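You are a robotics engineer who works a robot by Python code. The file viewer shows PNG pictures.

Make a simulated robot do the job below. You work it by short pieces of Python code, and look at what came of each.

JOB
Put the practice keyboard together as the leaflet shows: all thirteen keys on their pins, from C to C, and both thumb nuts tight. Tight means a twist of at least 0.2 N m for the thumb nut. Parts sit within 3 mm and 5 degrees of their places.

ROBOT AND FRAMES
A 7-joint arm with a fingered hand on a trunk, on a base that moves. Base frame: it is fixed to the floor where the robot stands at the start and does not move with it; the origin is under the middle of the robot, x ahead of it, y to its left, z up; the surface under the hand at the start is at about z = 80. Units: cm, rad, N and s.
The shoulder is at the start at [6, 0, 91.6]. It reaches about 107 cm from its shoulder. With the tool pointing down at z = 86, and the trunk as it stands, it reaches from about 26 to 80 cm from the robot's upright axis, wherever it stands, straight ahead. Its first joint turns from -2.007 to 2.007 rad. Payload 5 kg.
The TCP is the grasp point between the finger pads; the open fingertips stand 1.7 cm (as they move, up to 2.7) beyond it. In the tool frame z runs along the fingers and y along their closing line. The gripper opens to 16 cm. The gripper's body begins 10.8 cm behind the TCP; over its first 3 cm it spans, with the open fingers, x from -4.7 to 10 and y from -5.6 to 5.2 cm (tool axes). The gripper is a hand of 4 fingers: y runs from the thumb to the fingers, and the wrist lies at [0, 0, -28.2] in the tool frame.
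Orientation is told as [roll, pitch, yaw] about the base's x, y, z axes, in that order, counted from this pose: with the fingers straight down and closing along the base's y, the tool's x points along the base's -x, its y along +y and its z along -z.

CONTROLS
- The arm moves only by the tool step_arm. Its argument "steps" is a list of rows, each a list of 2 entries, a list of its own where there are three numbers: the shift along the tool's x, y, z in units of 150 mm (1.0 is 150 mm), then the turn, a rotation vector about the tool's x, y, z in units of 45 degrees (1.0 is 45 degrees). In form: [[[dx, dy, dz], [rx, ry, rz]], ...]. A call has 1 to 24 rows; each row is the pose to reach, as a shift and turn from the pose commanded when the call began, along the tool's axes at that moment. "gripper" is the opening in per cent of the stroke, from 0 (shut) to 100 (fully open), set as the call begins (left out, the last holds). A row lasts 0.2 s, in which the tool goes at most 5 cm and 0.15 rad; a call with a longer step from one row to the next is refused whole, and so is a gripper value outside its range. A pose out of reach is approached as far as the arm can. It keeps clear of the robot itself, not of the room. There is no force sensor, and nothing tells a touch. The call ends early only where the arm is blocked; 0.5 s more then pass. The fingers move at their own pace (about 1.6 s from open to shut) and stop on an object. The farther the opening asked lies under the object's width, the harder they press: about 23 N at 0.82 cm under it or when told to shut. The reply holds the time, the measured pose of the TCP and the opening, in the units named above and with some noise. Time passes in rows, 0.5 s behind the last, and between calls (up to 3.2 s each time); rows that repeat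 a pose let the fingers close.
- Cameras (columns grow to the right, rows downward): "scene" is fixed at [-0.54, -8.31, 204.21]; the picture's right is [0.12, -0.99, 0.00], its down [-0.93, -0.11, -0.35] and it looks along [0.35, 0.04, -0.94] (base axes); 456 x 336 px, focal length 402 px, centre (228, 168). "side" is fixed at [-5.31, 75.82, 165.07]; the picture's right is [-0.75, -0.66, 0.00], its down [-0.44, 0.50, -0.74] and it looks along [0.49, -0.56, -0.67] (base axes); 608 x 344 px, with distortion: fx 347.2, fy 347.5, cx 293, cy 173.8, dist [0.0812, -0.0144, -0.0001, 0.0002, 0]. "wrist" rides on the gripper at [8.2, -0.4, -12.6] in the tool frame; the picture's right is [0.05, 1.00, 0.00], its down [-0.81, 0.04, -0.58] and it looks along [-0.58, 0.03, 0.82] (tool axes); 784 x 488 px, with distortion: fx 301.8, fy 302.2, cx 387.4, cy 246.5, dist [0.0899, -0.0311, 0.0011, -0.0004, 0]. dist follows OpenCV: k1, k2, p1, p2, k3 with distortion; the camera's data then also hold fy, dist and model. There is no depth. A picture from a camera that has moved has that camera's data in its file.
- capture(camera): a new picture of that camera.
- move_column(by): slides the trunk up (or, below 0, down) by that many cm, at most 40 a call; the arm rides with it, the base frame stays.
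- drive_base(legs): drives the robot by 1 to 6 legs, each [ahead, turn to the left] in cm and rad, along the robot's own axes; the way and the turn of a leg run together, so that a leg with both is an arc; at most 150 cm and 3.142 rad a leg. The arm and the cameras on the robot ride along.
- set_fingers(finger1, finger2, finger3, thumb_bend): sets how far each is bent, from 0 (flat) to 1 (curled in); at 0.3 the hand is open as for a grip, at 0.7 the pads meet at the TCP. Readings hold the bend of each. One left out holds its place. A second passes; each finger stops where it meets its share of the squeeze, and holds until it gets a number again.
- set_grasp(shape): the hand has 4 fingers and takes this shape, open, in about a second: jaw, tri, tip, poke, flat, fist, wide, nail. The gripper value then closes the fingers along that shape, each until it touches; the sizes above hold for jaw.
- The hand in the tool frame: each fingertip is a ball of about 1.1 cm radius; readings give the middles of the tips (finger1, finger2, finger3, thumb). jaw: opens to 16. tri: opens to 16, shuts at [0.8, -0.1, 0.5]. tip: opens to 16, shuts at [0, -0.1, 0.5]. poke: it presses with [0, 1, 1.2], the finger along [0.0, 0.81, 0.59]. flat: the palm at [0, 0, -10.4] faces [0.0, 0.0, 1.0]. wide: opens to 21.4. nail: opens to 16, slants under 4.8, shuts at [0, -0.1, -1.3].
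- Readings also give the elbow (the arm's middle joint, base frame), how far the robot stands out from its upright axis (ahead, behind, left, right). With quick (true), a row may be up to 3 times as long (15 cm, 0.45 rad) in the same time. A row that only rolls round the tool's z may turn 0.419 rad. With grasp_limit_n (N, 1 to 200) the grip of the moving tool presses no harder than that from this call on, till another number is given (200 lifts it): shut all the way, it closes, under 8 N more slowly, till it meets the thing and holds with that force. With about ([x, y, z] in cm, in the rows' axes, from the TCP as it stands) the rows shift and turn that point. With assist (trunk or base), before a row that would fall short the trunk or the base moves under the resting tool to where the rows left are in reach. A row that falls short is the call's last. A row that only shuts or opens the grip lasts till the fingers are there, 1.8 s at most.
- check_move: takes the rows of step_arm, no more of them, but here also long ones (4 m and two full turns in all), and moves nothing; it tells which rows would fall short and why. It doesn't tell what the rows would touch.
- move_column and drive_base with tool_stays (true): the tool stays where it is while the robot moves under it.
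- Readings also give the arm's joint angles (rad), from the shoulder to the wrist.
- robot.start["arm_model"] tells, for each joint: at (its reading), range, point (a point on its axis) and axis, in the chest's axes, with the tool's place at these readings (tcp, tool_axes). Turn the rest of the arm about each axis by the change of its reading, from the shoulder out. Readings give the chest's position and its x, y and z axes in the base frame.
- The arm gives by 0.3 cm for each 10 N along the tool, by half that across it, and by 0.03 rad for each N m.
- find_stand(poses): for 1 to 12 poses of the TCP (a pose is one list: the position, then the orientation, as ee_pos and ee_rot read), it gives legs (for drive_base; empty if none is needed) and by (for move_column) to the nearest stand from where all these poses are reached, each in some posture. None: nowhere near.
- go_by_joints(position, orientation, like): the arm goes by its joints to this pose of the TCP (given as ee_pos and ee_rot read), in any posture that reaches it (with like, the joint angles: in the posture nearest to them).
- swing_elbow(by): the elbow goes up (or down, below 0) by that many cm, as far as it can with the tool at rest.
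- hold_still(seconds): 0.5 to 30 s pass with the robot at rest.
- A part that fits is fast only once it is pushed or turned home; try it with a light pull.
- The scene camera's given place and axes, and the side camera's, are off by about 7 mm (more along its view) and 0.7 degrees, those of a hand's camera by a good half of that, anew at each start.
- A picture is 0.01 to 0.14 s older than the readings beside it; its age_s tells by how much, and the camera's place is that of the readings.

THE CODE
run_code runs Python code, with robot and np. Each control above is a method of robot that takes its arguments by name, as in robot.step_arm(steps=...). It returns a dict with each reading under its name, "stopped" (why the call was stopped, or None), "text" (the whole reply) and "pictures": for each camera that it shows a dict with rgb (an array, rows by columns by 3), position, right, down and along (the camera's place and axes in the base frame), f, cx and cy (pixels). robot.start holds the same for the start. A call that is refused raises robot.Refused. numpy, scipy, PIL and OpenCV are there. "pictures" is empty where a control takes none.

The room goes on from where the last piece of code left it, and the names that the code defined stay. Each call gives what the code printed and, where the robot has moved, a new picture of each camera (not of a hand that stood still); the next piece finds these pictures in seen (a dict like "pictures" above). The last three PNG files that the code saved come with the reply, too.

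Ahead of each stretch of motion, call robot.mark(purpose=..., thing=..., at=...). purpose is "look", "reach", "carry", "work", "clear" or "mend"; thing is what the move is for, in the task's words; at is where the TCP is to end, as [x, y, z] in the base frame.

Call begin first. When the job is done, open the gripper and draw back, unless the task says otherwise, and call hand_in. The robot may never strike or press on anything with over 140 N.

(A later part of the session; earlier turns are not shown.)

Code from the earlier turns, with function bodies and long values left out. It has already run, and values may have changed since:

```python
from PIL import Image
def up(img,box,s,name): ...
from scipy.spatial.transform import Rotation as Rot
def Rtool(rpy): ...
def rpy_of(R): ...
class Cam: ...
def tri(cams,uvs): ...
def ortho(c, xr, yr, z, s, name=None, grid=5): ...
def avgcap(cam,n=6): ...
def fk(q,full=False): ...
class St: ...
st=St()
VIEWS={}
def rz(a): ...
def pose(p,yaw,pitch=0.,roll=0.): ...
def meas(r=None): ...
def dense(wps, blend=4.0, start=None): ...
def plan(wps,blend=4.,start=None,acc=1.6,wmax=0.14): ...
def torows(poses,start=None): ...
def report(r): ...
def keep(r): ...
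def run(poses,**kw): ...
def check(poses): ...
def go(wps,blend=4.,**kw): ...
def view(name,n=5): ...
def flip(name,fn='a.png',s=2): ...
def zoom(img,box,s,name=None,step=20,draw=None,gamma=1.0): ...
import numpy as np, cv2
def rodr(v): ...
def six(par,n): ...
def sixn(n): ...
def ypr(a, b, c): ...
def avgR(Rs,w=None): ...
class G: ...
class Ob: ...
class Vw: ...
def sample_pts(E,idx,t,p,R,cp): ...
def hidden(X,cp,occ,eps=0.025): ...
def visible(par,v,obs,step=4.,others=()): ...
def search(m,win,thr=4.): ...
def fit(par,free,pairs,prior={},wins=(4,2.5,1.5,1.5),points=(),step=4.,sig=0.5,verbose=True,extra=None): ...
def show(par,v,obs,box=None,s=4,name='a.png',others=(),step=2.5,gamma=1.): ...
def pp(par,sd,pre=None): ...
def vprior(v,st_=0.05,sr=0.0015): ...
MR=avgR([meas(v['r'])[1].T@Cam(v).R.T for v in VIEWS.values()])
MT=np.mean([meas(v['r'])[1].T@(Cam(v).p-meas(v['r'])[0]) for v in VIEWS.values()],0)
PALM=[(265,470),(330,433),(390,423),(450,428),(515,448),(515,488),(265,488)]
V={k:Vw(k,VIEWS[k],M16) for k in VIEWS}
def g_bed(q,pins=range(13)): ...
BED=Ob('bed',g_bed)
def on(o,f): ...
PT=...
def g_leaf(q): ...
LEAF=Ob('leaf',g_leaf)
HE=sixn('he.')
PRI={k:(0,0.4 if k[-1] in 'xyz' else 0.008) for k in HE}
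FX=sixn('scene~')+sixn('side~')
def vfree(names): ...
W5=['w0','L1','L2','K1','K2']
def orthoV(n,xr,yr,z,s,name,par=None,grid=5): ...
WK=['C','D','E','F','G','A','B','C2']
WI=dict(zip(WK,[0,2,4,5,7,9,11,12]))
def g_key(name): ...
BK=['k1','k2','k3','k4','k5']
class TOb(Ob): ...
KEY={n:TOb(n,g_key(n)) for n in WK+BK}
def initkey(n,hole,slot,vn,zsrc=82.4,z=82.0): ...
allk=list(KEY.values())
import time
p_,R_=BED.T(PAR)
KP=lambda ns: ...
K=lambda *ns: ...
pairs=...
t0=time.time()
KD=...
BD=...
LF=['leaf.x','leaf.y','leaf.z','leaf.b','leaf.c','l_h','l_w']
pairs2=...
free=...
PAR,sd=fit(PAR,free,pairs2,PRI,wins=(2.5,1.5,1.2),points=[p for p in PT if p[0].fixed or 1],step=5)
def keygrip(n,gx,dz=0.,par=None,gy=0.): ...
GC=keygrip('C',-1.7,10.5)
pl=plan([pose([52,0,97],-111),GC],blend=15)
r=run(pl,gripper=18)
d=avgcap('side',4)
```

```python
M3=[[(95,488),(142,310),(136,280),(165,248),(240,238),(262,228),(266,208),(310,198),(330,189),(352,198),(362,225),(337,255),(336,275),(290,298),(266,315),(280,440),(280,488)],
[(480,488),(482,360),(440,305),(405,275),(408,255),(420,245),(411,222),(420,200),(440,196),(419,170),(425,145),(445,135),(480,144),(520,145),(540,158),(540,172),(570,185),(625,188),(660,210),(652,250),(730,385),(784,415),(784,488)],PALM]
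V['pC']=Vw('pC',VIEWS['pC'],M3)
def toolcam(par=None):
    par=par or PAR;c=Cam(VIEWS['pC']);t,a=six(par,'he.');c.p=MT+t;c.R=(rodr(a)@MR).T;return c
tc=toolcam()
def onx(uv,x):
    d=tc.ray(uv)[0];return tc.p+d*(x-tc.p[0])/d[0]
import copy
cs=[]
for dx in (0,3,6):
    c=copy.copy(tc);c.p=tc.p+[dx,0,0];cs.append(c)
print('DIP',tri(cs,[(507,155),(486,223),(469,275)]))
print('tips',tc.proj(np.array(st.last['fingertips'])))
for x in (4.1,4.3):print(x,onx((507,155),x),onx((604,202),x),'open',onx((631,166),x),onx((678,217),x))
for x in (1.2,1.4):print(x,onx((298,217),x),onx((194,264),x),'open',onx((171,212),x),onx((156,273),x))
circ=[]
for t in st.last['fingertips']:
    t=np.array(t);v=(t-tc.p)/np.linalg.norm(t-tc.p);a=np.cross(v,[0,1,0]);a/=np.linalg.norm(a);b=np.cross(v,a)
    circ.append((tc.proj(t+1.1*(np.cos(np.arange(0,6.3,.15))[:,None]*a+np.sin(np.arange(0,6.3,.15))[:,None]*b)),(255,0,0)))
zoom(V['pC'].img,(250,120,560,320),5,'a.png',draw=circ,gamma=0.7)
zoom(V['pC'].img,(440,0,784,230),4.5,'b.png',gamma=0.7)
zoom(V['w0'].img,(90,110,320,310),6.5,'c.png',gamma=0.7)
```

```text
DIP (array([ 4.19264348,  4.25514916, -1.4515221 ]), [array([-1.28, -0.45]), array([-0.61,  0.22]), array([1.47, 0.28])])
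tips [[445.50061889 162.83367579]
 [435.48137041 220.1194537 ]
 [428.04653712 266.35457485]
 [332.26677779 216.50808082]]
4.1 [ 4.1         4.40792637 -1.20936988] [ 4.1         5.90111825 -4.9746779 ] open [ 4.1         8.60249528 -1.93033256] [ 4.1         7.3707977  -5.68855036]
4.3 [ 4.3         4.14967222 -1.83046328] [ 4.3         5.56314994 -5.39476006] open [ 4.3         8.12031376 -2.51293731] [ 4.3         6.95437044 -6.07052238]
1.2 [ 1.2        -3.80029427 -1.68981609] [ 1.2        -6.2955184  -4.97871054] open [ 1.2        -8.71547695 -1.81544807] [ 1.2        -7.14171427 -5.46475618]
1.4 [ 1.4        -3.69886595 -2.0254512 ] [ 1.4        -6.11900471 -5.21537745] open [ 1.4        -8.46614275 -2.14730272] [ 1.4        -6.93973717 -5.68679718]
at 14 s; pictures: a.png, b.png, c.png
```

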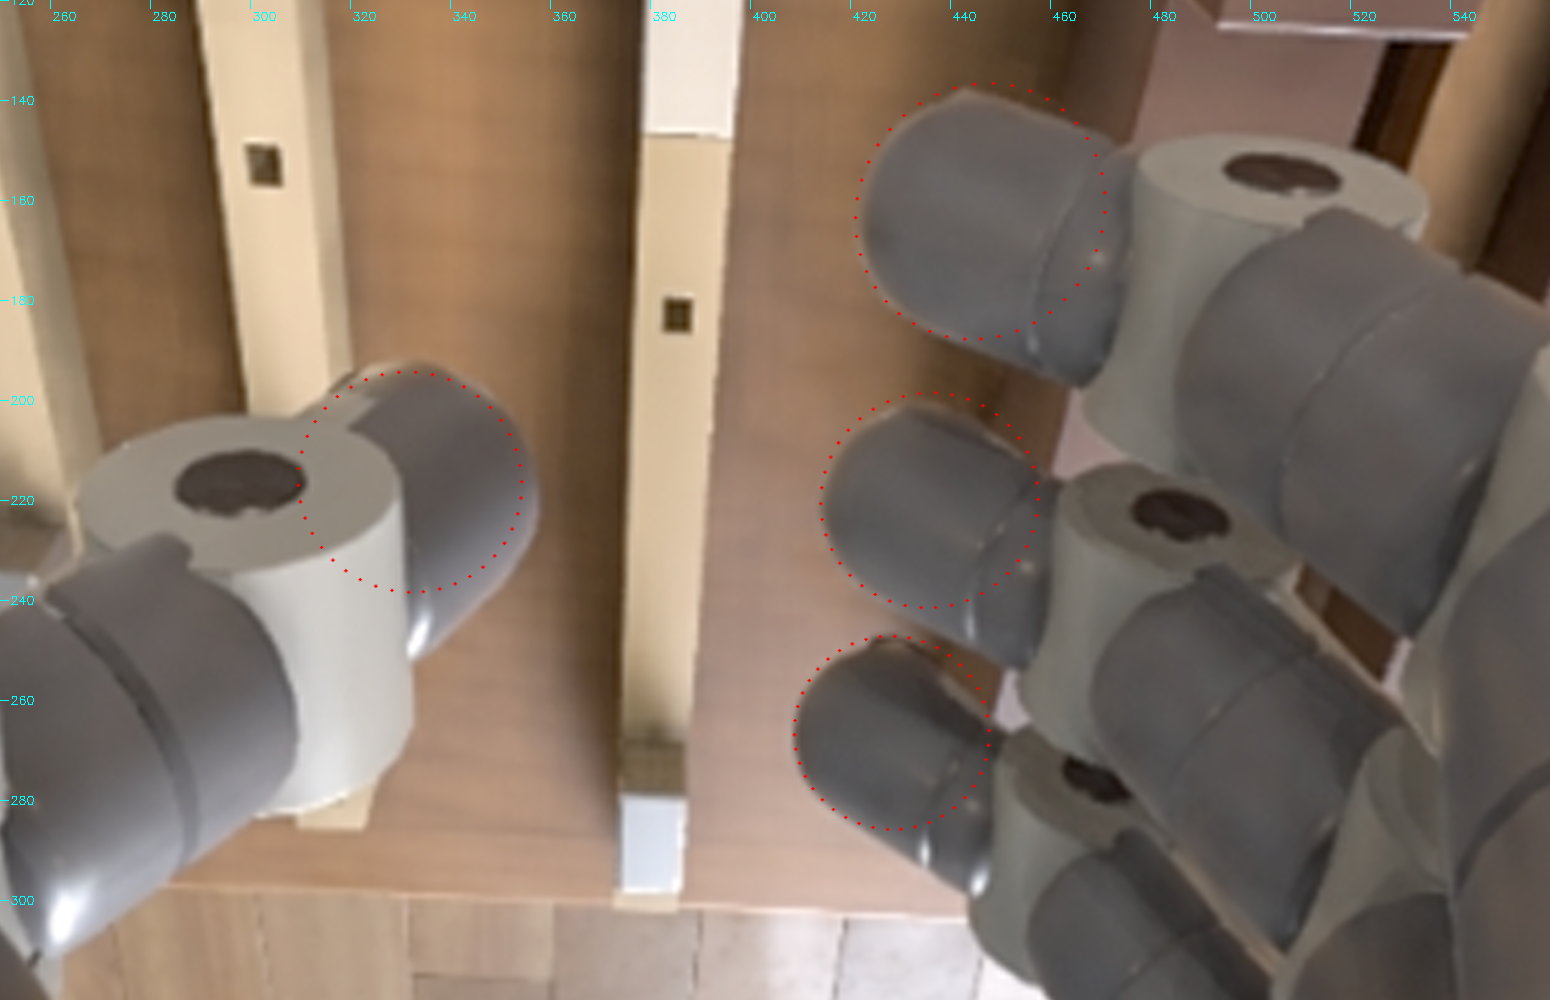

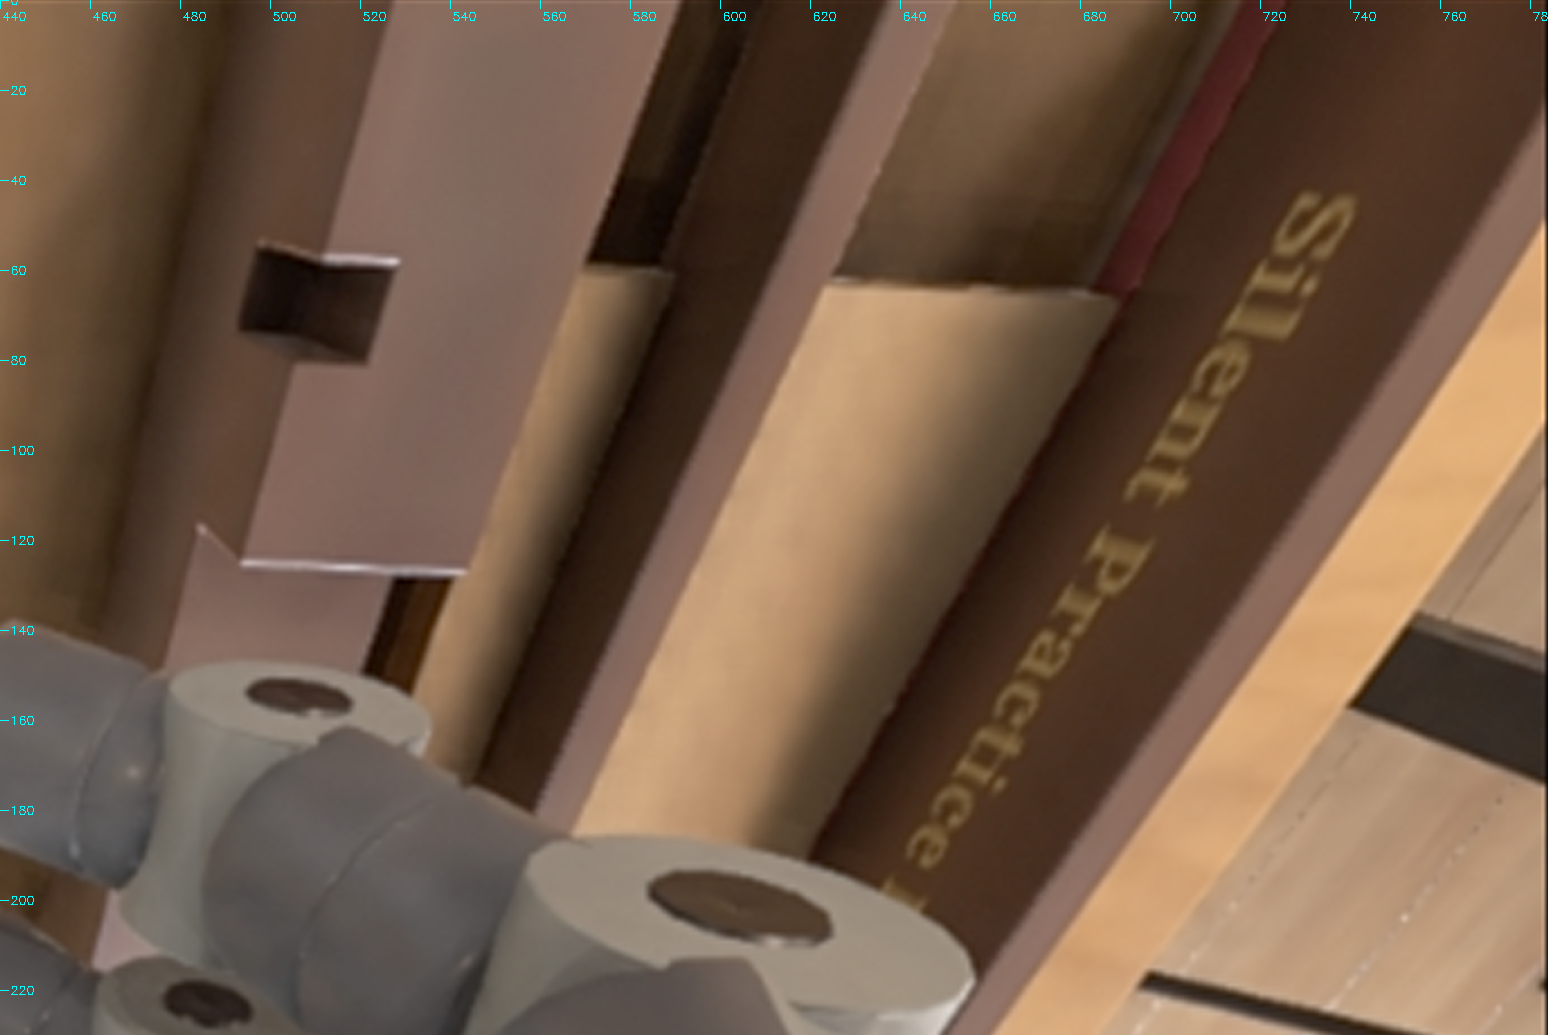

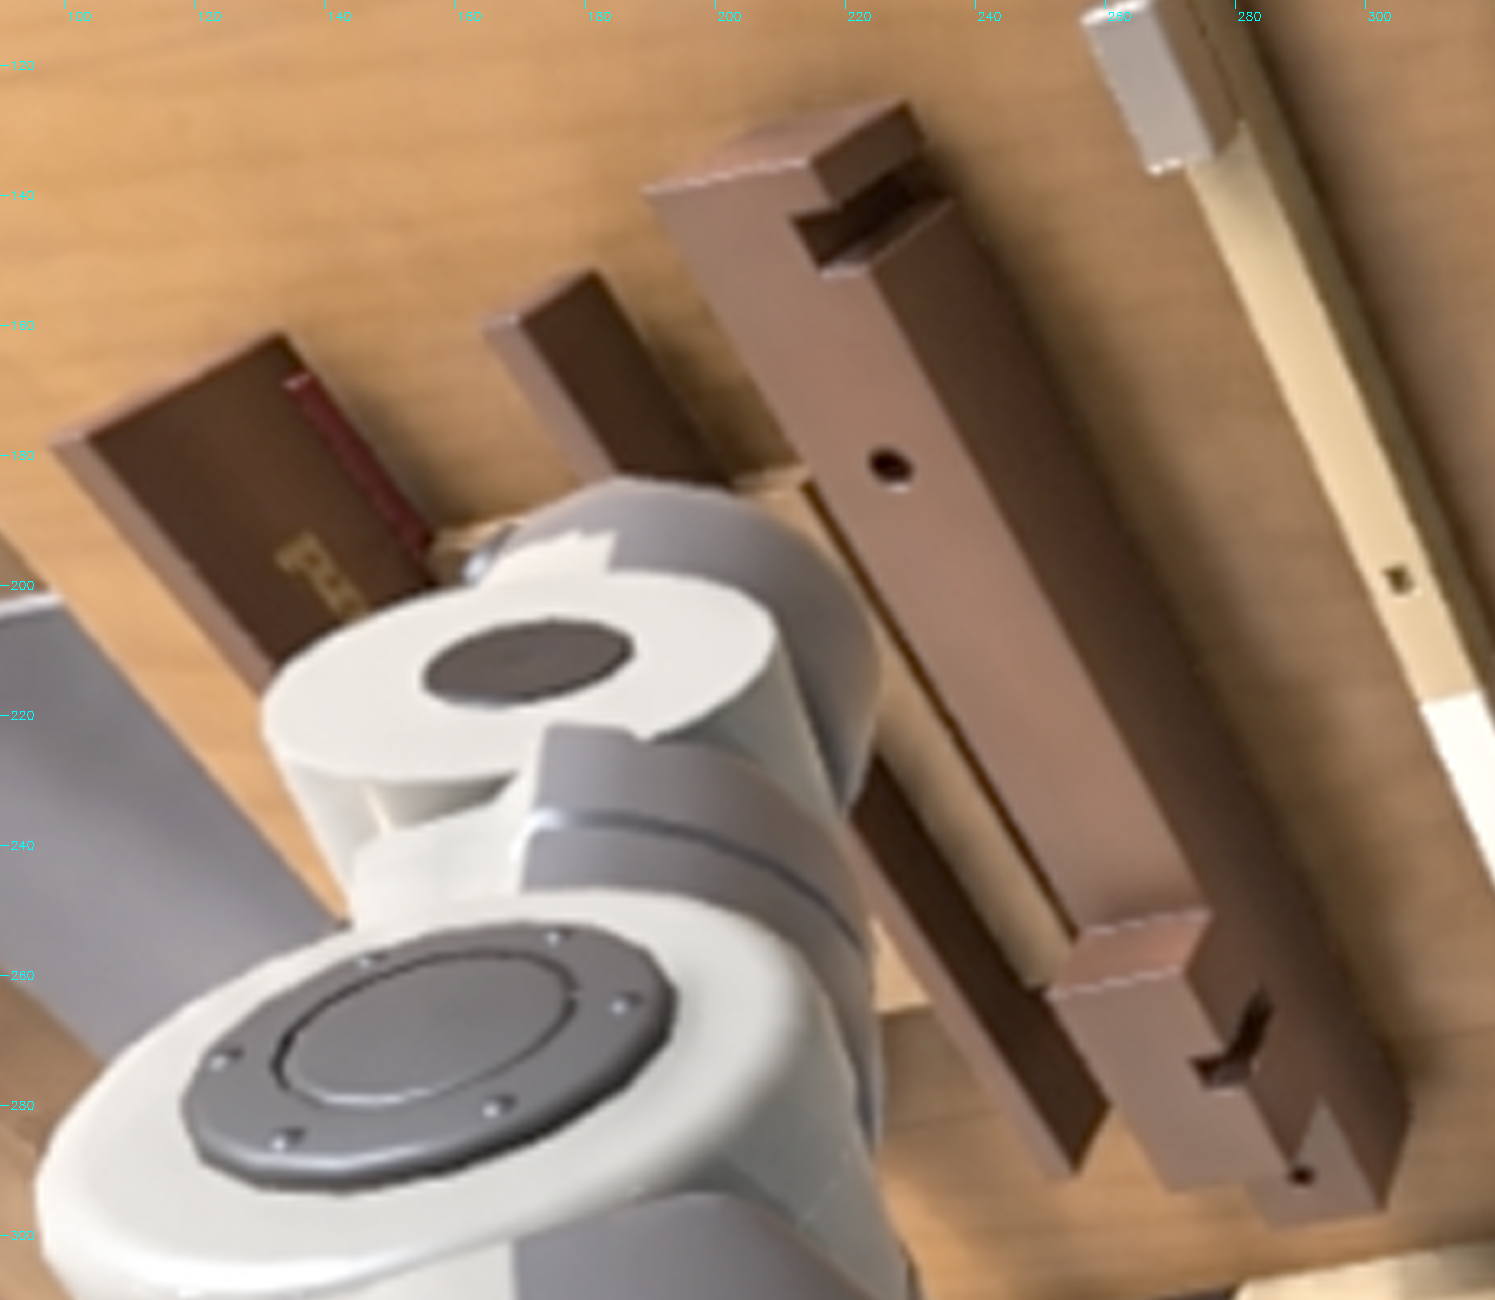

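```python
W5.append('pC')
# cheek frame: origin under the stud hole, x to the back; side=+1: grooves face +y (right cheek)
def g_cheek(sg):
    def gf(q):
        g=G();yi=sg*q['c_yi'];yo=-sg*q['c_yo'];yg=sg*(q['c_yi']-q['c_gd']);H=q['c_H'];H2=q['c_H2']
        x0,x1,a0,a1,b0,b1,n0,n1=[q[k] for k in('c_x0','c_x1','c_a0','c_a1','c_b0','c_b1','c_n0','c_n1')]
        for b in ((x0,x1,yo,yg,0,H),(x0,a0,yo,yi,0,H),(a1,x1,yo,yi,0,H),(b0,b1,yo,yg,0,H2),(b0,n0,yo,yi,0,H2),(n1,b1,yo,yi,0,H2)): g.box(*b,w=0)
        def poly(P_,w=1.):
            for a,b in zip(P_[:-1],P_[1:]): g.seg(a,b,w)
        poly([(b0,yo,H),(x0,yo,H),(x0,yi,H),(a0,yi,H),(a0,yg,H),(a1,yg,H),(a1,yi,H),(b0,yi,H)])
        poly([(b1,yo,H),(x1,yo,H),(x1,yi,H),(b1,yi,H)])
        poly([(b0,yo,H2),(b0,yi,H2),(n0,yi,H2),(n0,yg,H2),(n1,yg,H2),(n1,yi,H2),(b1,yi,H2),(b1,yo,H2),(b0,yo,H2)])
        poly([(x0,yo,0),(x0,yi,0),(a0,yi,0)],.5);poly([(a1,yi,0),(x1,yi,0),(x1,yo,0),(x0,yo,0)],.5)
        for x,y in ((x0,yo),(x0,yi),(x1,yo),(x1,yi),(a0,yi),(a1,yi)): g.seg((x,y,0),(x,y,H),.7)
        for x,y in ((b0,yo),(b0,yi),(b1,yo),(b1,yi)): g.seg((x,y,H),(x,y,H2),.7)
        for x in (n0,n1): g.seg((x,yi,q['c_nz']),(x,yi,H2),.7)
        g.seg((n0,yi,q['c_nz']),(n1,yi,q['c_nz']),.7)
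        g.circle(0,0,H,q['c_r'],1.5,8);g.circle(q['c_px'],0,H,q['c_r'],1.5,8)
        return g
    return gf
CH={'cR':TOb('cR',g_cheek(1)),'cL':TOb('cL',g_cheek(-1))}
PAR.update({'cR.x':69,'cR.y':-44,'cR.c':np.radians(15)});PAR.update(c_yi=1.3,c_yo=1.3,c_gd=0.8,c_H=3.5,c_H2=5.5,c_x0=-22.8,c_x1=1.8,c_a0=-22,c_a1=-21,c_b0=-7.5,c_b1=-2,c_n0=-5.5,c_n1=-4.5,c_nz=3.5,c_r=0.35,c_px=-17.8)
CD=['c_yi','c_yo','c_gd','c_H','c_H2','c_x0','c_x1','c_a0','c_a1','c_b0','c_b1','c_n0','c_n1','c_nz','c_px']
def cp(x,y,z,sg=1): return lambda q:(q[x] if x else 0,{'i':sg*q['c_yi'],'o':-sg*q['c_yo'],'g':sg*(q['c_yi']-q['c_gd']),'c':0}[y],q[z] if z else 0)
CP=[]
for vn,L in {'w0':[(('c_x0','i','c_H'),(214,134.6)),(('c_x0','o','c_H'),(189.2,139.2)),(('c_x0','i',0),(229.4,125.7)),(('c_a1','i','c_H'),(223.5,151.1)),(('c_a1','g','c_H'),(216,152.3)),(('c_a0','g','c_H'),(211.7,143.7)),(('c_a0','i','c_H'),(218,141.8)),(('c_px','c','c_H'),(226.9,182)),
 (('c_b0','i','c_H'),(276,250.2)),(('c_b0','i','c_H2'),(272.3,258.9)),(('c_b0','o','c_H2'),(250.9,262.9)),(('c_n0','g','c_H2'),(273.5,273.4)),(('c_n1','g','c_H2'),(276.2,277.5)),(('c_n1','i','c_H2'),(281.8,276.3)),(('c_n0','i','c_nz'),(284.3,261.4)),(('c_n1','i','c_nz'),(286.2,265.8)),
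 (('c_b1','o','c_H2'),(270.5,293.2)),(('c_b1','i','c_H'),(293.4,279.1)),((0,'c','c_H'),(290.2,290.8)),(('c_x1','i','c_H'),(303.2,296.2)),(('c_x1','i',0),(307.1,282.3))],
 'pC':[(('c_b0','i','c_H2'),(494,125.3)),(('c_b0','o','c_H2'),(543.6,127.1)),(('c_b0','i','c_H'),(484.4,116.4)),(('c_n0','g','c_H2'),(521.8,80.9)),(('c_n1','g','c_H2'),(528.4,58)),(('c_n1','i','c_H2'),(511.6,57.6)),(('c_n0','i','c_nz'),(493.1,73.6)),(('c_n1','i','c_nz'),(497.6,53.6))]}.items():
    for k,uv in L: CP.append((V[vn],on(CH['cR'],cp(*k)),uv,0.6))
PAR,sd=fit(PAR,vfree(['pC']),[(V['pC'],K('C','D','k1','F','k2'))],PRI,wins=(5,3,1.5));pp(PAR,sd)
PAR,sd=fit(PAR,CD+KP(['cR']),[],PRI,wins=(0,),points=CP);pp(PAR,sd)
p_,R_=CH['cR'].T(PAR);pk,Rk=KEY['C'].T(PAR)
for x in ('c_x0','c_b0','c_b1'): print(x,Rk.T@(R_@[PAR[x],PAR['c_yi'],0]+p_-pk))
p2,R2=KEY['k1'].T(PAR)
for x in ('k_bx0','k_bx1','k_wxb','k_xb'): print(x,Rk.T@(R2@[PAR[x],0,0]+p2-pk))
show(PAR,V['pC'],K('C','D','k1','F','k2')+[CH['cR']],(0,0,600,320),2.6,'a.png')
```

```text
pC/C n=238 med 0.18 in0.5 0.85;  pC/D n=128 med 0.19 in0.5 0.97;  pC/k1 n=130 med 0.33 in0.5 0.70;  pC/F n=70 med 0.35 in0.5 0.71;  pC/k2 n=73 med 0.42 in0.5 0.58;
pC~x=-0.293(0.012) pC~y=-0.090(0.008) pC~z=-0.022(0.013) pC~a=-0.172(0.049) pC~b=0.093(0.058) pC~c=0.056(0.021)

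c_yi=1.353(0.065) c_yo=1.362(0.070) c_gd=0.798(0.024) c_H=3.510(0.056) c_H2=5.718(0.045) c_x0=-22.526(0.122) c_x1=1.607(0.140) c_a0=-21.754(0.123) c_a1=-20.813(0.123) c_b0=-7.613(0.122) c_b1=-2.058(0.136) c_n0=-5.467(0.121) c_n1=-4.550(0.120) c_nz=3.419(0.069) c_px=-17.567(0.129) cR.x=69.432(0.122) cR.y=-44.028(0.062) cR.c=15.241(0.120)
c_x0 [9.5261221  5.64053093 0.        ]
c_b0 [-5.38689731  5.67949873  0.        ]
c_b1 [-10.94121203   5.69401218   0.        ]
k_bx0 [-14.23331533  -5.84776279   0.        ]
k_bx1 [-5.25149258 -5.94278713  0.        ]
k_wxb [ 3.37940664 -6.03409883  0.        ]
k_xb [10.8752844  -6.11340242  0.        ]
at 14 s; pictures: a.png
```

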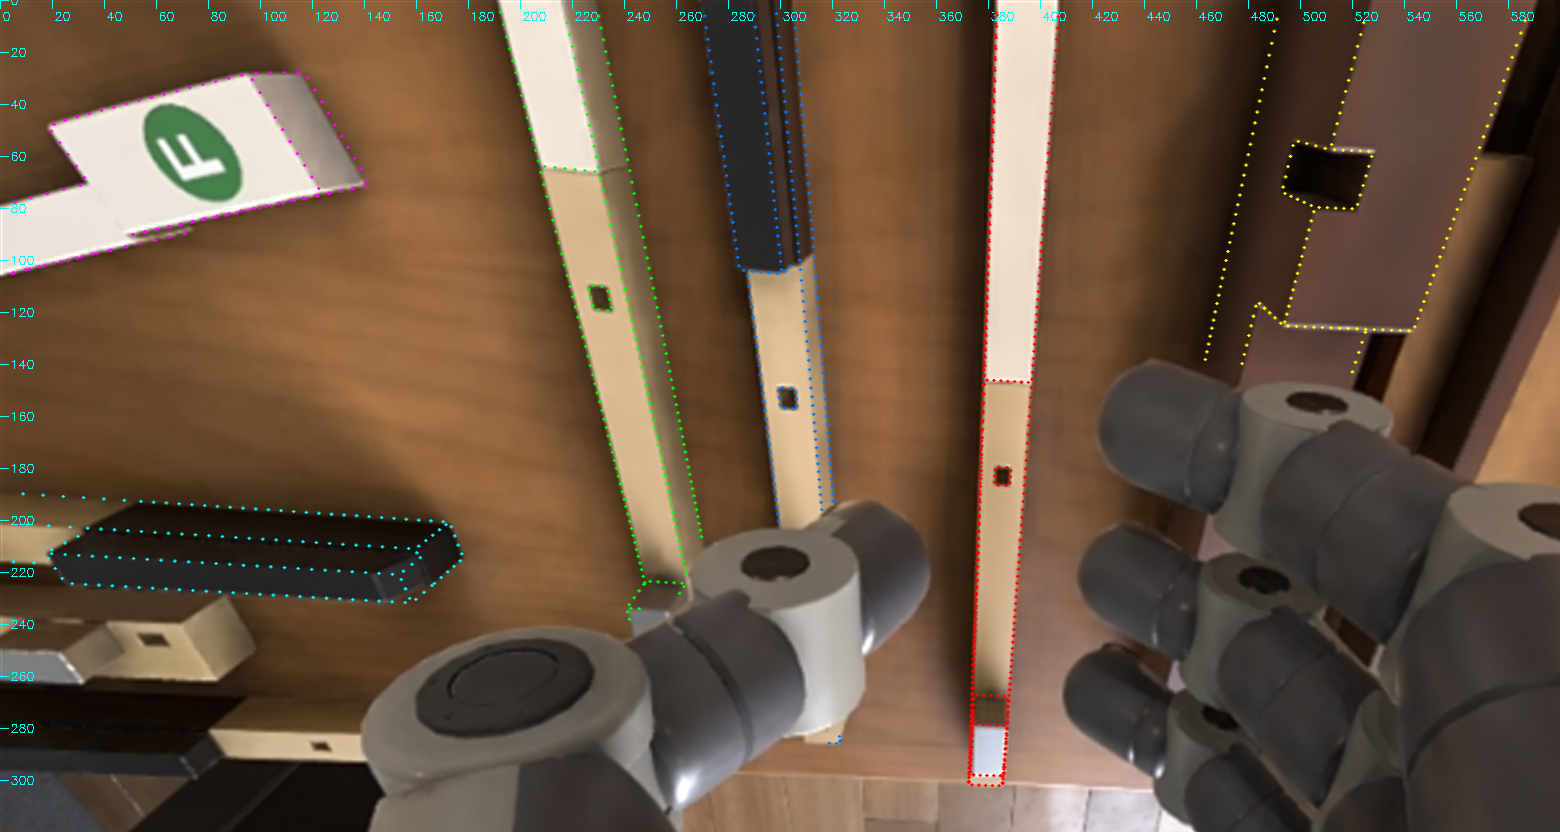

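```python
def g_key(name):
    def gf(q):
        g=G();w=q['k_w']/2;H=q['k_H'];p=q['b_p'];Wd=12*p/7;ww=q['k_ww']/2
        if name in WI:
            k=WK.index(name);c=p/2-(k+0.5)*Wd+WI[name]*p;y0=c-q['k_hw']/2;y1=c+q['k_hw']/2
            Hc=H
            if name=='C2':
                g.box(q['k_xw'],q['k_xb'],y0,y1,0,H,skip=('x0',));g.box(q['k_xf'],q['k_xw'],y0,y1,0,Hc,skip=('bx1',))
            else:
                g.box(q['k_xw'],q['k_xb'],-w,w,0,H,skip=('x0',));g.box(q['k_xh'],q['k_xw'],-w,w,0,Hc,skip=('x0','bx1','v'))
                g.box(q['k_xf'],q['k_xh'],y0,y1,0,Hc,skip=('tx1',))
                if y1>w+0.2:g.seg((q['k_xh'],w,Hc),(q['k_xh'],y1,Hc))
                if y0<-w-0.2:g.seg((q['k_xh'],-w,Hc),(q['k_xh'],y0,Hc))
            g.box(q['k_wx'],q['k_wx']+q['k_wl'],-ww,ww,H,H+q['k_wh'],w=0.6,wb=0.3)
        else:
            g.box(q['k_bx1'],q['k_xb'],-w,w,0,H,skip=('x0',));g.box(q['k_bx0'],q['k_bx1'],-w,w,0,H,w=0.6,skip=('x1',))
            g.box(q['k_bx2'],q['k_bx3'],-q['k_bw']/2,q['k_bw']/2,H,H+q['k_bh'],wb=0,w=0.8)
            g.box(q['k_wxb'],q['k_wxb']+q['k_wl'],-ww,ww,H,H+q['k_wh'],w=0.6,wb=0.3)
        h=q['k_hole']/2
        g.rect(-q['k_holel']/2,q['k_holel']/2,-h,h,H,w=1.5);g.rect(q['b_d']-q['k_slot']/2,q['b_d']+q['k_slot']/2,-h,h,H,w=1.5)
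        return g
    return gf
for n in KEY: KEY[n].gf=g_key(n)
PAR.update(k_bx2=-12.15,k_bx3=-3.3,k_bx1=-3.25);KD=[k for k in KD if k!='k_cov']+['k_bx3']
for k in KD+BD+CD: PRI[k]=(PAR[k],0.3)
p_,R_=CH['cR'].T(PAR)
PAR.update({'cL.x':82.6,'cL.y':-45.2,'cL.c':np.radians(-75)})
CP2=[(V['w0'],on(CH['cL'],cp(*k,sg=-1)),uv,0.6) for k,uv in [((0,'c','c_H'),(293.5,345.3)),(('c_px','c','c_H'),(394.6,331.8))]]+[(V['L1'],on(CH['cL'],cp(*k,sg=-1)),uv,0.6) for k,uv in [(('c_px','c','c_H'),(162.4,152.8)),(('c_b0','i','c_H'),(43.5,144.5)),(('c_b0','i','c_H2'),(32,160))]]
PAR,sd=fit(PAR,KP(['cL']),[],PRI,wins=(0,),points=CP2)
PAR,sd=fit(PAR,KP(['E']),[(V['w0'],K('E'),[CH['cL']]),(V['L1'],K('E'),[CH['cL']])],PRI,wins=(4,2,1.5))
GP=[(V['w0'],K('C','D','k1','k2','k3','C2','F','G','k4','B','E')+[CH['cR'],CH['cL']]),(V['L1'],K('C','D','k4')+[LEAF,CH['cL']]),(V['K1'],K('A','k5')+[BED,LEAF]),(V['K2'],K('A')+[BED,LEAF]),(V['L2'],K('A')+[BED,LEAF]),(V['pC'],K('C','D','k1','F','k2')+[CH['cR']])]
def gfree(): return HE+FX+vfree(W5)+['bed.x','bed.y','bed.z','bed.c']+BD+KD+CD+LF+KP(WK+BK+['cR','cL'])
PAR,sd=fit(PAR,gfree(),GP,PRI,wins=(2,1.3,1.2),points=[(v,f,u,s_*(1 if v.fixed else 2)) for v,f,u,s_ in PT+CP],step=5);pp(PAR,sd)
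def hand_spheres(o,fingers=(3,0,-3)):
    S_=[]
    a=np.radians(40+(2.86-o)*4.05);b=np.radians(21.5+(2.86-o)*3.0)
    t=np.array([1.1+o/2,0.6]);d=t+2.8*np.array([np.sin(a),-np.cos(a)]);p=d+3.9*np.array([np.sin(b),-np.cos(b)]);m=np.array([4.2,-10.8])
    ch=[(x,[(t,1.1),(d,1.18),(p,1.35),(m,1.45)]) for x in fingers]
    a=np.radians(22.5+(2.86-o)*2.95);b=np.radians(34+(2.86-o)*4.4)
    t=np.array([-1.3-o/2,0.42]);d=t+2.6*np.array([-np.sin(a),-np.cos(a)]);p=d+4.0*np.array([-np.sin(b),-np.cos(b)]);m=np.array([-4.0,-10.8])
    ch.append((0,[(t,1.3),(d,1.35),(p,1.65),(m,1.7)]))
    for fi,(x,c) in enumerate(ch):
        for (A,ra),(B,rb) in zip(c[:-1],c[1:]):
            for s_ in np.linspace(0,1,8): S_.append((x,*(A+(B-A)*s_),ra+(rb-ra)*s_,fi))
    return np.array(S_)
def boxes_of(obs,par=None):
    return [(o.name,*o.T(par or PAR),o.geo(par or PAR)[1]) for o in obs]
def clear(ps,o,bx,fingers=(3,0,-3)):
    Hs=hand_spheres(o,fingers);X=Hs[:,:3]@ps[1].T+ps[0];out={}
    for n,p,R,B in bx:
        L=(X-p)@R;dd=np.maximum(np.maximum(B[None,:,:3]-L[:,None],L[:,None]-B[None,:,3:]),0);d=np.linalg.norm(dd,axis=2).min(1)-Hs[:,3]
        if d.min()<1.0: out[n]=(round(float(d.min()),2),'123T'[int(Hs[d.argmin(),4])] if len(fingers)==3 else int(Hs[d.argmin(),4]))
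    return out
ontable=WK+BK
ALL={**KEY,**CH}
def pickclear(n,gx,flip=False,o=2.3,dz=1.85,gy=0.):
    ps=keygrip(n,gx,dz,gy=gy)
    if flip: ps=(ps[0],rz(np.pi)@ps[1])
    return clear(ps,o,boxes_of([ALL[m] for m in ALL if m!=n and (m in ontable or m in CH)]))
for n in WK+BK:
    for fl in (0,1): print(n,fl,[(gx,pickclear(n,gx,fl)) for gx in (-1.5,1.5,4.2,8.2)])
    ontable=[m for m in ontable if m!=n]
ontable=WK+BK
```

```text
w0/E n=106 med 0.23 in0.5 0.82;  L1/E n=70 med 0.21 in0.5 0.80;
  w0/C n=155 med 0.09 in0.5 0.94;  w0/D n=154 med 0.24 in0.5 0.69;  w0/k1 n=140 med 0.13 in0.5 0.82;  w0/k2 n=144 med 0.12 in0.5 0.88;  w0/k3 n=148 med 0.14 in0.5 0.76;  w0/C2 n=109 med 0.10 in0.5 0.96;  w0/F n=127 med 0.13 in0.5 0.83;  w0/G n=70 med 0.23 in0.5 0.77;  w0/k4 n=95 med 0.20 in0.5 0.82;  w0/B n=102 med 0.25 in0.5 0.88;  w0/E n=78 med 0.23 in0.5 0.87;  w0/cR n=119 med 0.23 in0.5 0.77;  w0/cL n=110 med 0.30 in0.5 0.75;  L1/C n=12 med 0.08 in0.5 1.00;  L1/D n=46 med 0.14 in0.5 0.93;  L1/k4 n=43 med 0.20 in0.5 0.84;  L1/leaf n=155 med 0.09 in0.5 0.98;  L1/cL n=104 med 0.28 in0.5 0.77;  K1/A n=149 med 0.17 in0.5 0.81;  K1/k5 n=95 med 0.16 in0.5 0.92;  K1/bed n=497 med 0.19 in0.5 0.84;  K1/leaf n=24 med 0.05 in0.5 1.00;  K2/A n=121 med 0.19 in0.5 0.79;  K2/bed n=526 med 0.24 in0.5 0.76;  K2/leaf n=39 med 0.05 in0.5 1.00;  L2/A n=57 med 0.17 in0.5 0.82;  L2/bed n=99 med 0.26 in0.5 0.70;  L2/leaf n=163 med 0.08 in0.5 1.00;  pC/C n=191 med 0.17 in0.5 0.86;  pC/D n=99 med 0.10 in0.5 0.99;  pC/k1 n=102 med 0.17 in0.5 0.76;  pC/F n=49 med 0.12 in0.5 0.90;  pC/k2 n=67 med 0.27 in0.5 0.76;  pC/cR n=63 med 0.13 in0.5 0.84;
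he.x=-0.384(0.037) he.y=-0.070(0.033) he.z=-0.391(0.114) he.a=-0.108(0.042) he.b=-0.342(0.051) he.c=-0.318(0.058) scene~x=-0.457(0.732) scene~y=-0.580(0.673) scene~z=0.058(0.497) scene~a=-0.005(0.265) scene~b=0.234(0.329) scene~c=-0.431(0.197) side~x=-0.017(0.482) side~y=-0.096(0.447) side~z=-0.191(0.542) side~a=0.097(0.267) side~b=0.052(0.310) side~c=-0.383(0.173) w0~x=0.063(0.043) w0~y=0.011(0.039) w0~z=0.022(0.032) w0~a=0.058(0.055) w0~b=-0.023(0.057) w0~c=-0.016(0.054) L1~x=-0.013(0.035) L1~y=-0.012(0.037) L1~z=-0.095(0.029) L1~a=0.014(0.052) L1~b=0.083(0.064) L1~c=-0.100(0.048) L2~x=0.015(0.035) L2~y=0.010(0.031) L2~z=0.038(0.030) L2~a=-0.033(0.047) L2~b=-0.042(0.063) L2~c=-0.041(0.046) K1~x=-0.014(0.039) K1~y=-0.049(0.038) K1~z=0.020(0.028) K1~a=-0.058(0.055) K1~b=-0.033(0.056) K1~c=-0.029(0.049) K2~x=-0.001(0.041) K2~y=0.054(0.041) K2~z=0.040(0.027) K2~a=0.018(0.059) K2~b=-0.042(0.056) K2~c=0.149(0.046) pC~x=-0.048(0.045) pC~y=-0.011(0.046) pC~z=-0.024(0.028) pC~a=-0.042(0.065) pC~b=0.011(0.066) pC~c=0.031(0.057) bed.x=43.418(0.045) bed.y=45.855(0.046) bed.z=83.026(0.127) bed.c=31.440(0.058) b_h=1.306(0.032) b_x0=-19.679(0.039) b_x1=13.649(0.021) b_y0=-21.493(0.029) b_y1=4.057(0.018) b_rw=0.322(0.011) b_ry0=-18.055(0.031) b_ry1=0.682(0.014) b_fx0=10.385(0.018) b_fx1=12.877(0.022) b_fz=-0.058(0.037) b_mx0=-16.430(0.300) b_mx1=-10.967(0.027) b_p=1.370(0.002) b_ph=2.346(0.039) b_ph2=2.045(0.035) b_r=0.143(0.004) b_r2=0.181(0.004) b_d=11.666(0.017) b_sx=3.325(0.017) b_sy0=-19.594(0.031) b_sy1=2.230(0.037) b_sh=4.424(0.073) b_sr=0.293(0.010) b_gx=-14.496(0.114) b_gh=2.212(0.183) k_w=1.292(0.004) k_H=1.756(0.013) k_ww=1.190(0.021) k_hw=2.270(0.008) k_xw=-2.720(0.014) k_xb=12.774(0.020) k_xf=-17.511(0.028) k_xh=-12.502(0.025) k_wx=8.305(0.025) k_wxb=5.287(0.030) k_wl=2.375(0.025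) k_wh=1.560(0.018) k_bx1=-3.251(0.300) k_bx0=-12.340(0.038) k_bx2=-12.025(0.069) k_bw=1.029(0.025) k_bh=1.135(0.028) k_hole=0.454(0.010) k_holel=0.571(0.014) k_slot=0.787(0.014) tz=80.040(0.127) k_bx3=-3.342(0.022) c_yi=1.327(0.018) c_yo=1.429(0.019) c_gd=0.789(0.015) c_H=3.749(0.031) c_H2=5.744(0.030) c_x0=-22.434(0.071) c_x1=1.743(0.104) c_a0=-21.705(0.073) c_a1=-20.791(0.073) c_b0=-7.526(0.066) c_b1=-2.005(0.084) c_n0=-5.388(0.067) c_n1=-4.477(0.066) c_nz=3.386(0.068) c_px=-17.543(0.069) leaf.x=64.143(0.035) leaf.y=-0.285(0.031) leaf.z=80.506(0.120) leaf.b=-60.025(0.081) leaf.c=9.408(0.047) l_h=30.076(0.034) l_w=42.051(0.045) C.x=55.198(0.039) C.y=-40.613(0.037) C.c=-164.500(0.074) D.x=56.394(0.035) D.y=-29.593(0.032) D.c=-165.152(0.075) E.x=87.217(0.077) E.y=-39.449(0.068) E.c=-78.700(0.174) F.x=48.446(0.042) F.y=-8.121(0.044) F.c=119.236(0.082) G.x=58.217(0.059) G.y=-7.258(0.055) G.c=105.719(0.230) A.x=68.497(0.052) A.y=48.373(0.054) A.c=101.035(0.068) B.x=93.041(0.087) B.y=-39.725(0.069) B.c=-74.616(0.195) C2.x=38.037(0.046) C2.y=-5.683(0.049) C2.c=-74.645(0.088) k1.x=55.444(0.037) k1.y=-34.349(0.033) k1.c=-165.091(0.088) k2.x=43.487(0.039) k2.y=-12.951(0.043) k2.c=104.433(0.093) k3.x=37.642(0.040) k3.y=-21.099(0.041) k3.c=-74.956(0.090) k4.x=76.701(0.059) k4.y=-43.773(0.050) k4.c=105.717(0.153) k5.x=49.128(0.059) k5.y=57.850(0.064) k5.c=14.838(0.151) cR.x=69.491(0.076) cR.y=-43.982(0.052) cR.c=14.891(0.106) cL.x=82.558(0.072) cL.y=-44.688(0.082) cL.c=-74.093(0.112)
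C 0 [(-1.5, {'cR': (-0.33, '1')}), (1.5, {'cR': (-0.08, '3')}), (4.2, {'k1': (0.44, 'T'), 'cR': (-0.1, '3')}), (8.2, {'cR': (-0.09, '1')})]
C 1 [(-1.5, {'k1': (0.37, '3'), 'cR': (0.29, 'T')}), (1.5, {'k1': (0.0, '1'), 'cR': (0.26, 'T')}), (4.2, {'k1': (-0.0, '2'), 'cR': (0.24, 'T')}), (8.2, {'k1': (0.01, '3'), 'cR': (0.23, 'T')})]
D 0 [(-1.5, {'k1': (-1.03, '1')}), (1.5, {'k1': (-1.03, '1')}), (4.2, {'k1': (-0.95, '3')}), (8.2, {'k1': (-1.17, '2')})]
D 1 [(-1.5, {'k1': (-0.67, 'T')}), (1.5, {'k1': (-0.3, 'T')}), (4.2, {'k1': (-0.3, 'T')}), (8.2, {'k1': (-0.91, 'T')})]
E 0 [(-1.5, {'B': (0.23, '1'), 'cL': (-1.52, 'T')}), (1.5, {'B': (0.39, '1'), 'cL': (-1.52, 'T')}), (4.2, {'B': (0.53, '1'), 'cL': (-0.79, 'T')}), (8.2, {'B': (0.29, '3')})]
E 1 [(-1.5, {'B': (0.69, 'T'), 'cL': (-1.28, '1')}), (1.5, {'B': (0.88, 'T'), 'cL': (-1.28, '2')}), (4.2, {'cL': (-1.28, '3')}), (8.2, {'cL': (-1.18, '3')})]
F 0 [(-1.5, {'k2': (0.59, '3')}), (1.5, {'k2': (-0.91, '3')}), (4.2, {'k2': (-0.84, '2')}), (8.2, {'k2': (-1.09, '1')})]
F 1 [(-1.5, {}), (1.5, {'k2': (0.73, 'T')}), (4.2, {'k2': (-0.29, 'T')}), (8.2, {'k2': (-0.62, 'T')})]
G 0 [(-1.5, {}), (1.5, {}), (4.2, {}), (8.2, {})]
G 1 [(-1.5, {}), (1.5, {}), (4.2, {}), (8.2, {})]
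A 0 [(-1.5, {}), (1.5, {}), (4.2, {}), (8.2, {})]
A 1 [(-1.5, {}), (1.5, {}), (4.2, {}), (8.2, {})]
B 0 [(-1.5, {}), (1.5, {}), (4.2, {}), (8.2, {})]
B 1 [(-1.5, {}), (1.5, {}), (4.2, {}), (8.2, {})]
C2 0 [(-1.5, {'k2': (-1.17, '3')}), (1.5, {'k2': (-1.17, '2'), 'k3': (0.09, 'T')}), (4.2, {'k2': (-1.17, '1'), 'k3': (-0.62, 'T')}), (8.2, {'k2': (-1.04, '1'), 'k3': (-0.6, 'T')})]
C2 1 [(-1.5, {'k2': (-1.06, 'T'), 'k3': (0.08, '1')}), (1.5, {'k2': (-1.34, 'T'), 'k3': (-1.03, '1')}), (4.2, {'k2': (-1.15, 'T'), 'k3': (-1.03, '2')}), (8.2, {'k2': (-1.22, 'T'), 'k3': (-1.03, '3')})]
k1 0 [(-1.5, {}), (1.5, {}), (4.2, {}), (8.2, {})]
k1 1 [(-1.5, {}), (1.5, {}), (4.2, {}), (8.2, {})]
k2 0 [(-1.5, {}), (1.5, {}), (4.2, {}), (8.2, {})]
k2 1 [(-1.5, {}), (1.5, {}), (4.2, {}), (8.2, {})]
k3 0 [(-1.5, {}), (1.5, {}), (4.2, {}), (8.2, {})]
k3 1 [(-1.5, {}), (1.5, {}), (4.2, {}), (8.2, {})]
k4 0 [(-1.5, {'cR': (-0.32, '3'), 'cL': (-0.84, 'T')}), (1.5, {'cR': (-0.32, '2'), 'cL': (-1.52, 'T')}), (4.2, {'cR': (-0.32, '1'), 'cL': (-1.52, 'T')}), (8.2, {'cL': (-0.85, 'T')})]
k4 1 [(-1.5, {'cR': (0.88, 'T'), 'cL': (-1.28, '1')}), (1.5, {'cR': (0.01, 'T'), 'cL': (-1.28, '1')}), (4.2, {'cR': (0.39, 'T'), 'cL': (-1.28, '2')}), (8.2, {'cL': (-1.18, '1')})]
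k5 0 [(-1.5, {}), (1.5, {}), (4.2, {}), (8.2, {})]
k5 1 [(-1.5, {}), (1.5, {}), (4.2, {}), (8.2, {})]
at 14 s; pictures: none, as the robot has not moved
```

```python
def anchor(vn,par=None):
    p,R=V[vn].hand(par or PAR);print('anchor shift',np.round(p-st.p,3),np.round(np.degrees(Rot.from_matrix(R@st.R.T).as_rotvec()),2));st.p,st.R=p,R
anchor('pC')
def pathclear(pl,o,obs,fingers=(3,0,-3)):
    bx=boxes_of(obs);best={}
    seq=[(st.p,st.R)]+list(pl)
    for a,b in zip(seq[:-1],seq[1:]):
        for t in (0.33,0.66,1):
            for k,v in clear((a[0]+(b[0]-a[0])*t,b[1]),o,bx,fingers).items():
                if k not in best or v[0]<best[k][0]:best[k]=v
    return best
g1=keygrip('C',8.2,6.0,gy=-0.22);g2=keygrip('C',8.2,1.9,gy=-0.22)
pl=plan([g1,(*g2,1.6)],blend=1.5);print(len(pl),pathclear(pl,2.25,list(ALL.values())))
r=run(pl,gripper=14)
view('gC',3)
Image.fromarray(cv2.resize(VIEWS['gC']['rgb'],None,fx=2,fy=2,interpolation=cv2.INTER_CUBIC)).save('a.png')
print(r['fingertips'])
```

```text
anchor shift [ 0.178  0.053 -0.017] [ 0.2  -0.12 -0.09]
7 {'C': (0.26, '3'), 'cR': (0.14, '1')}
t 16.2 pos [47.12, -42.52, 82.05] rpy [   0.     -0.17 -164.61] open 2.29 stop None | err [-0.12  0.07  0.11] [-0.05  0.17 -0.11] q [0.536, 0.527, -0.372, 1.518, -0.178, 1.342, -0.023]
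[[2.96, 2.22, 0.69], [0.0, 2.17, 0.67], [-3.05, 2.21, 0.69], [0.01, -2.37, 0.41]]
at 16 s; pictures: scene, wrist, side, a.png
```

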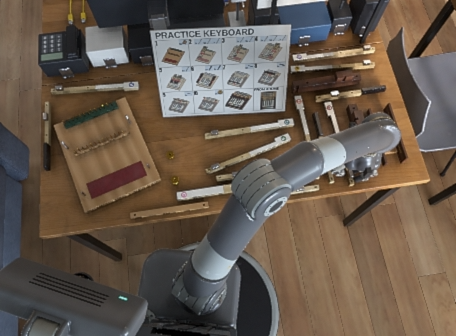

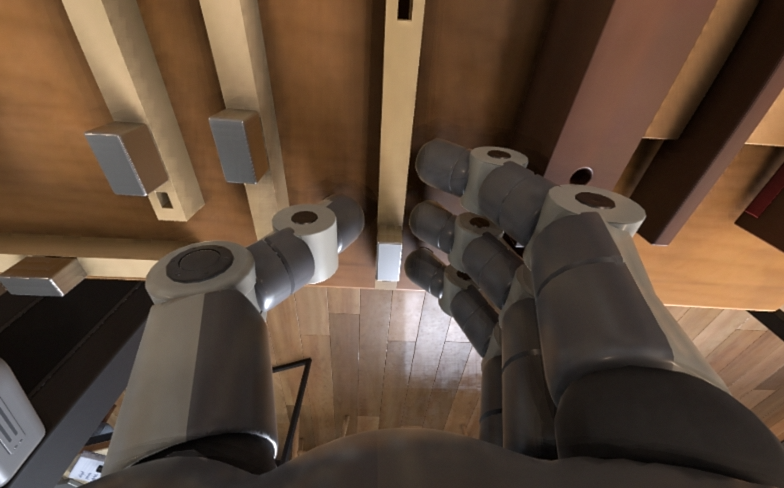

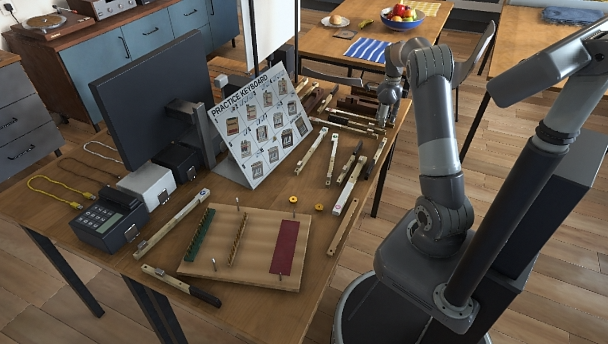

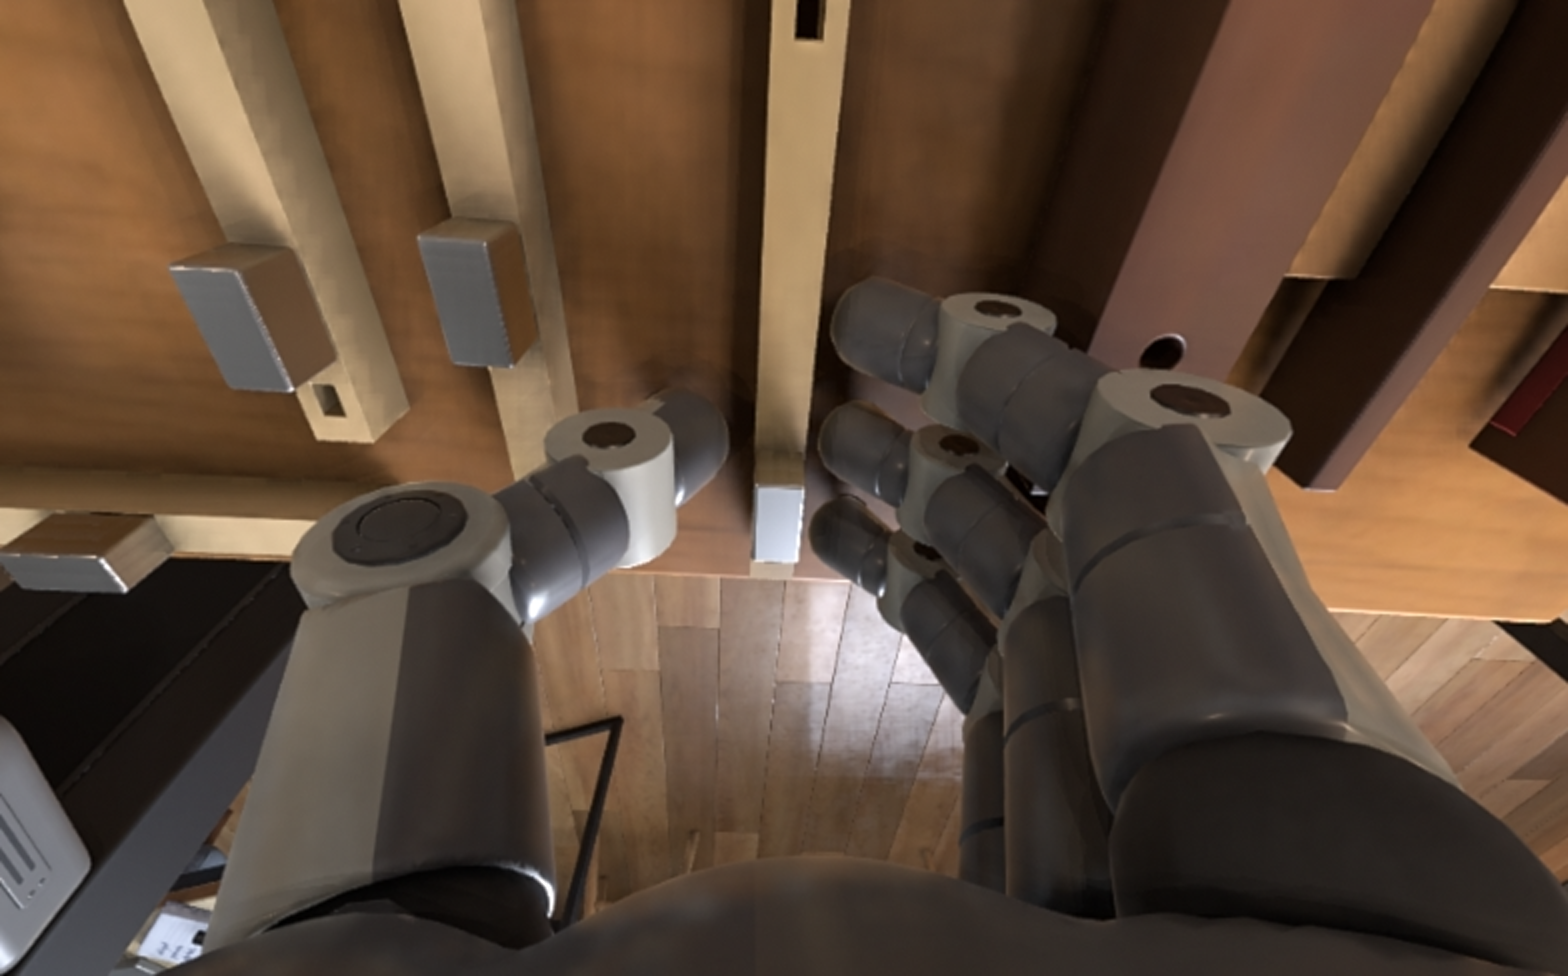

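```python
M2=[[(100,488),(148,310),(141,280),(170,248),(245,238),(266,228),(270,208),(316,198),(336,190),(357,198),(368,225),(343,255),(341,278),(292,298),(268,315),(280,440),(280,488)],
[(478,488),(480,360),(436,305),(402,275),(403,255),(415,245),(406,222),(415,200),(436,196),(413,170),(419,145),(438,135),(475,144),(515,143),(533,158),(536,172),(565,183),(618,186),(650,210),(645,250),(730,385),(784,415),(784,488)],PALM]
V['gC']=Vw('gC',VIEWS['gC'],M2)
PAR,sd=fit(PAR,vfree(['gC']),[(V['gC'],K('C','D','k1','k3')+[CH['cR']])],PRI,wins=(5,3,1.5));pp(PAR,sd)
p,R=V['gC'].hand(PAR);print(p,p[2]-PAR['tz'],p-st.p)
show(PAR,V['gC'],K('C','D','k1','k3')+[CH['cR']],(0,0,660,320),2.4,'a.png')
zoom(V['gC'].img,(375,0,435,40),20,'b.png',gamma=0.5,step=10)
```

```text
gC/C n=250 med 0.21 in0.5 0.82;  gC/D n=170 med 0.19 in0.5 0.81;  gC/k1 n=172 med 0.22 in0.5 0.74;  gC/k3 n=66 med 0.31 in0.5 0.70;  gC/cR n=67 med 0.31 in0.5 0.76;
gC~x=0.233(0.004) gC~y=-0.093(0.002) gC~z=-0.067(0.005) gC~a=0.053(0.031) gC~b=-0.080(0.038) gC~c=-0.108(0.019)
[ 47.29911725 -42.63888753  82.00871173] 1.9690664570277079 [ 0.06132585 -0.04626882  0.06906646]
at 16 s; pictures: a.png, b.png
```

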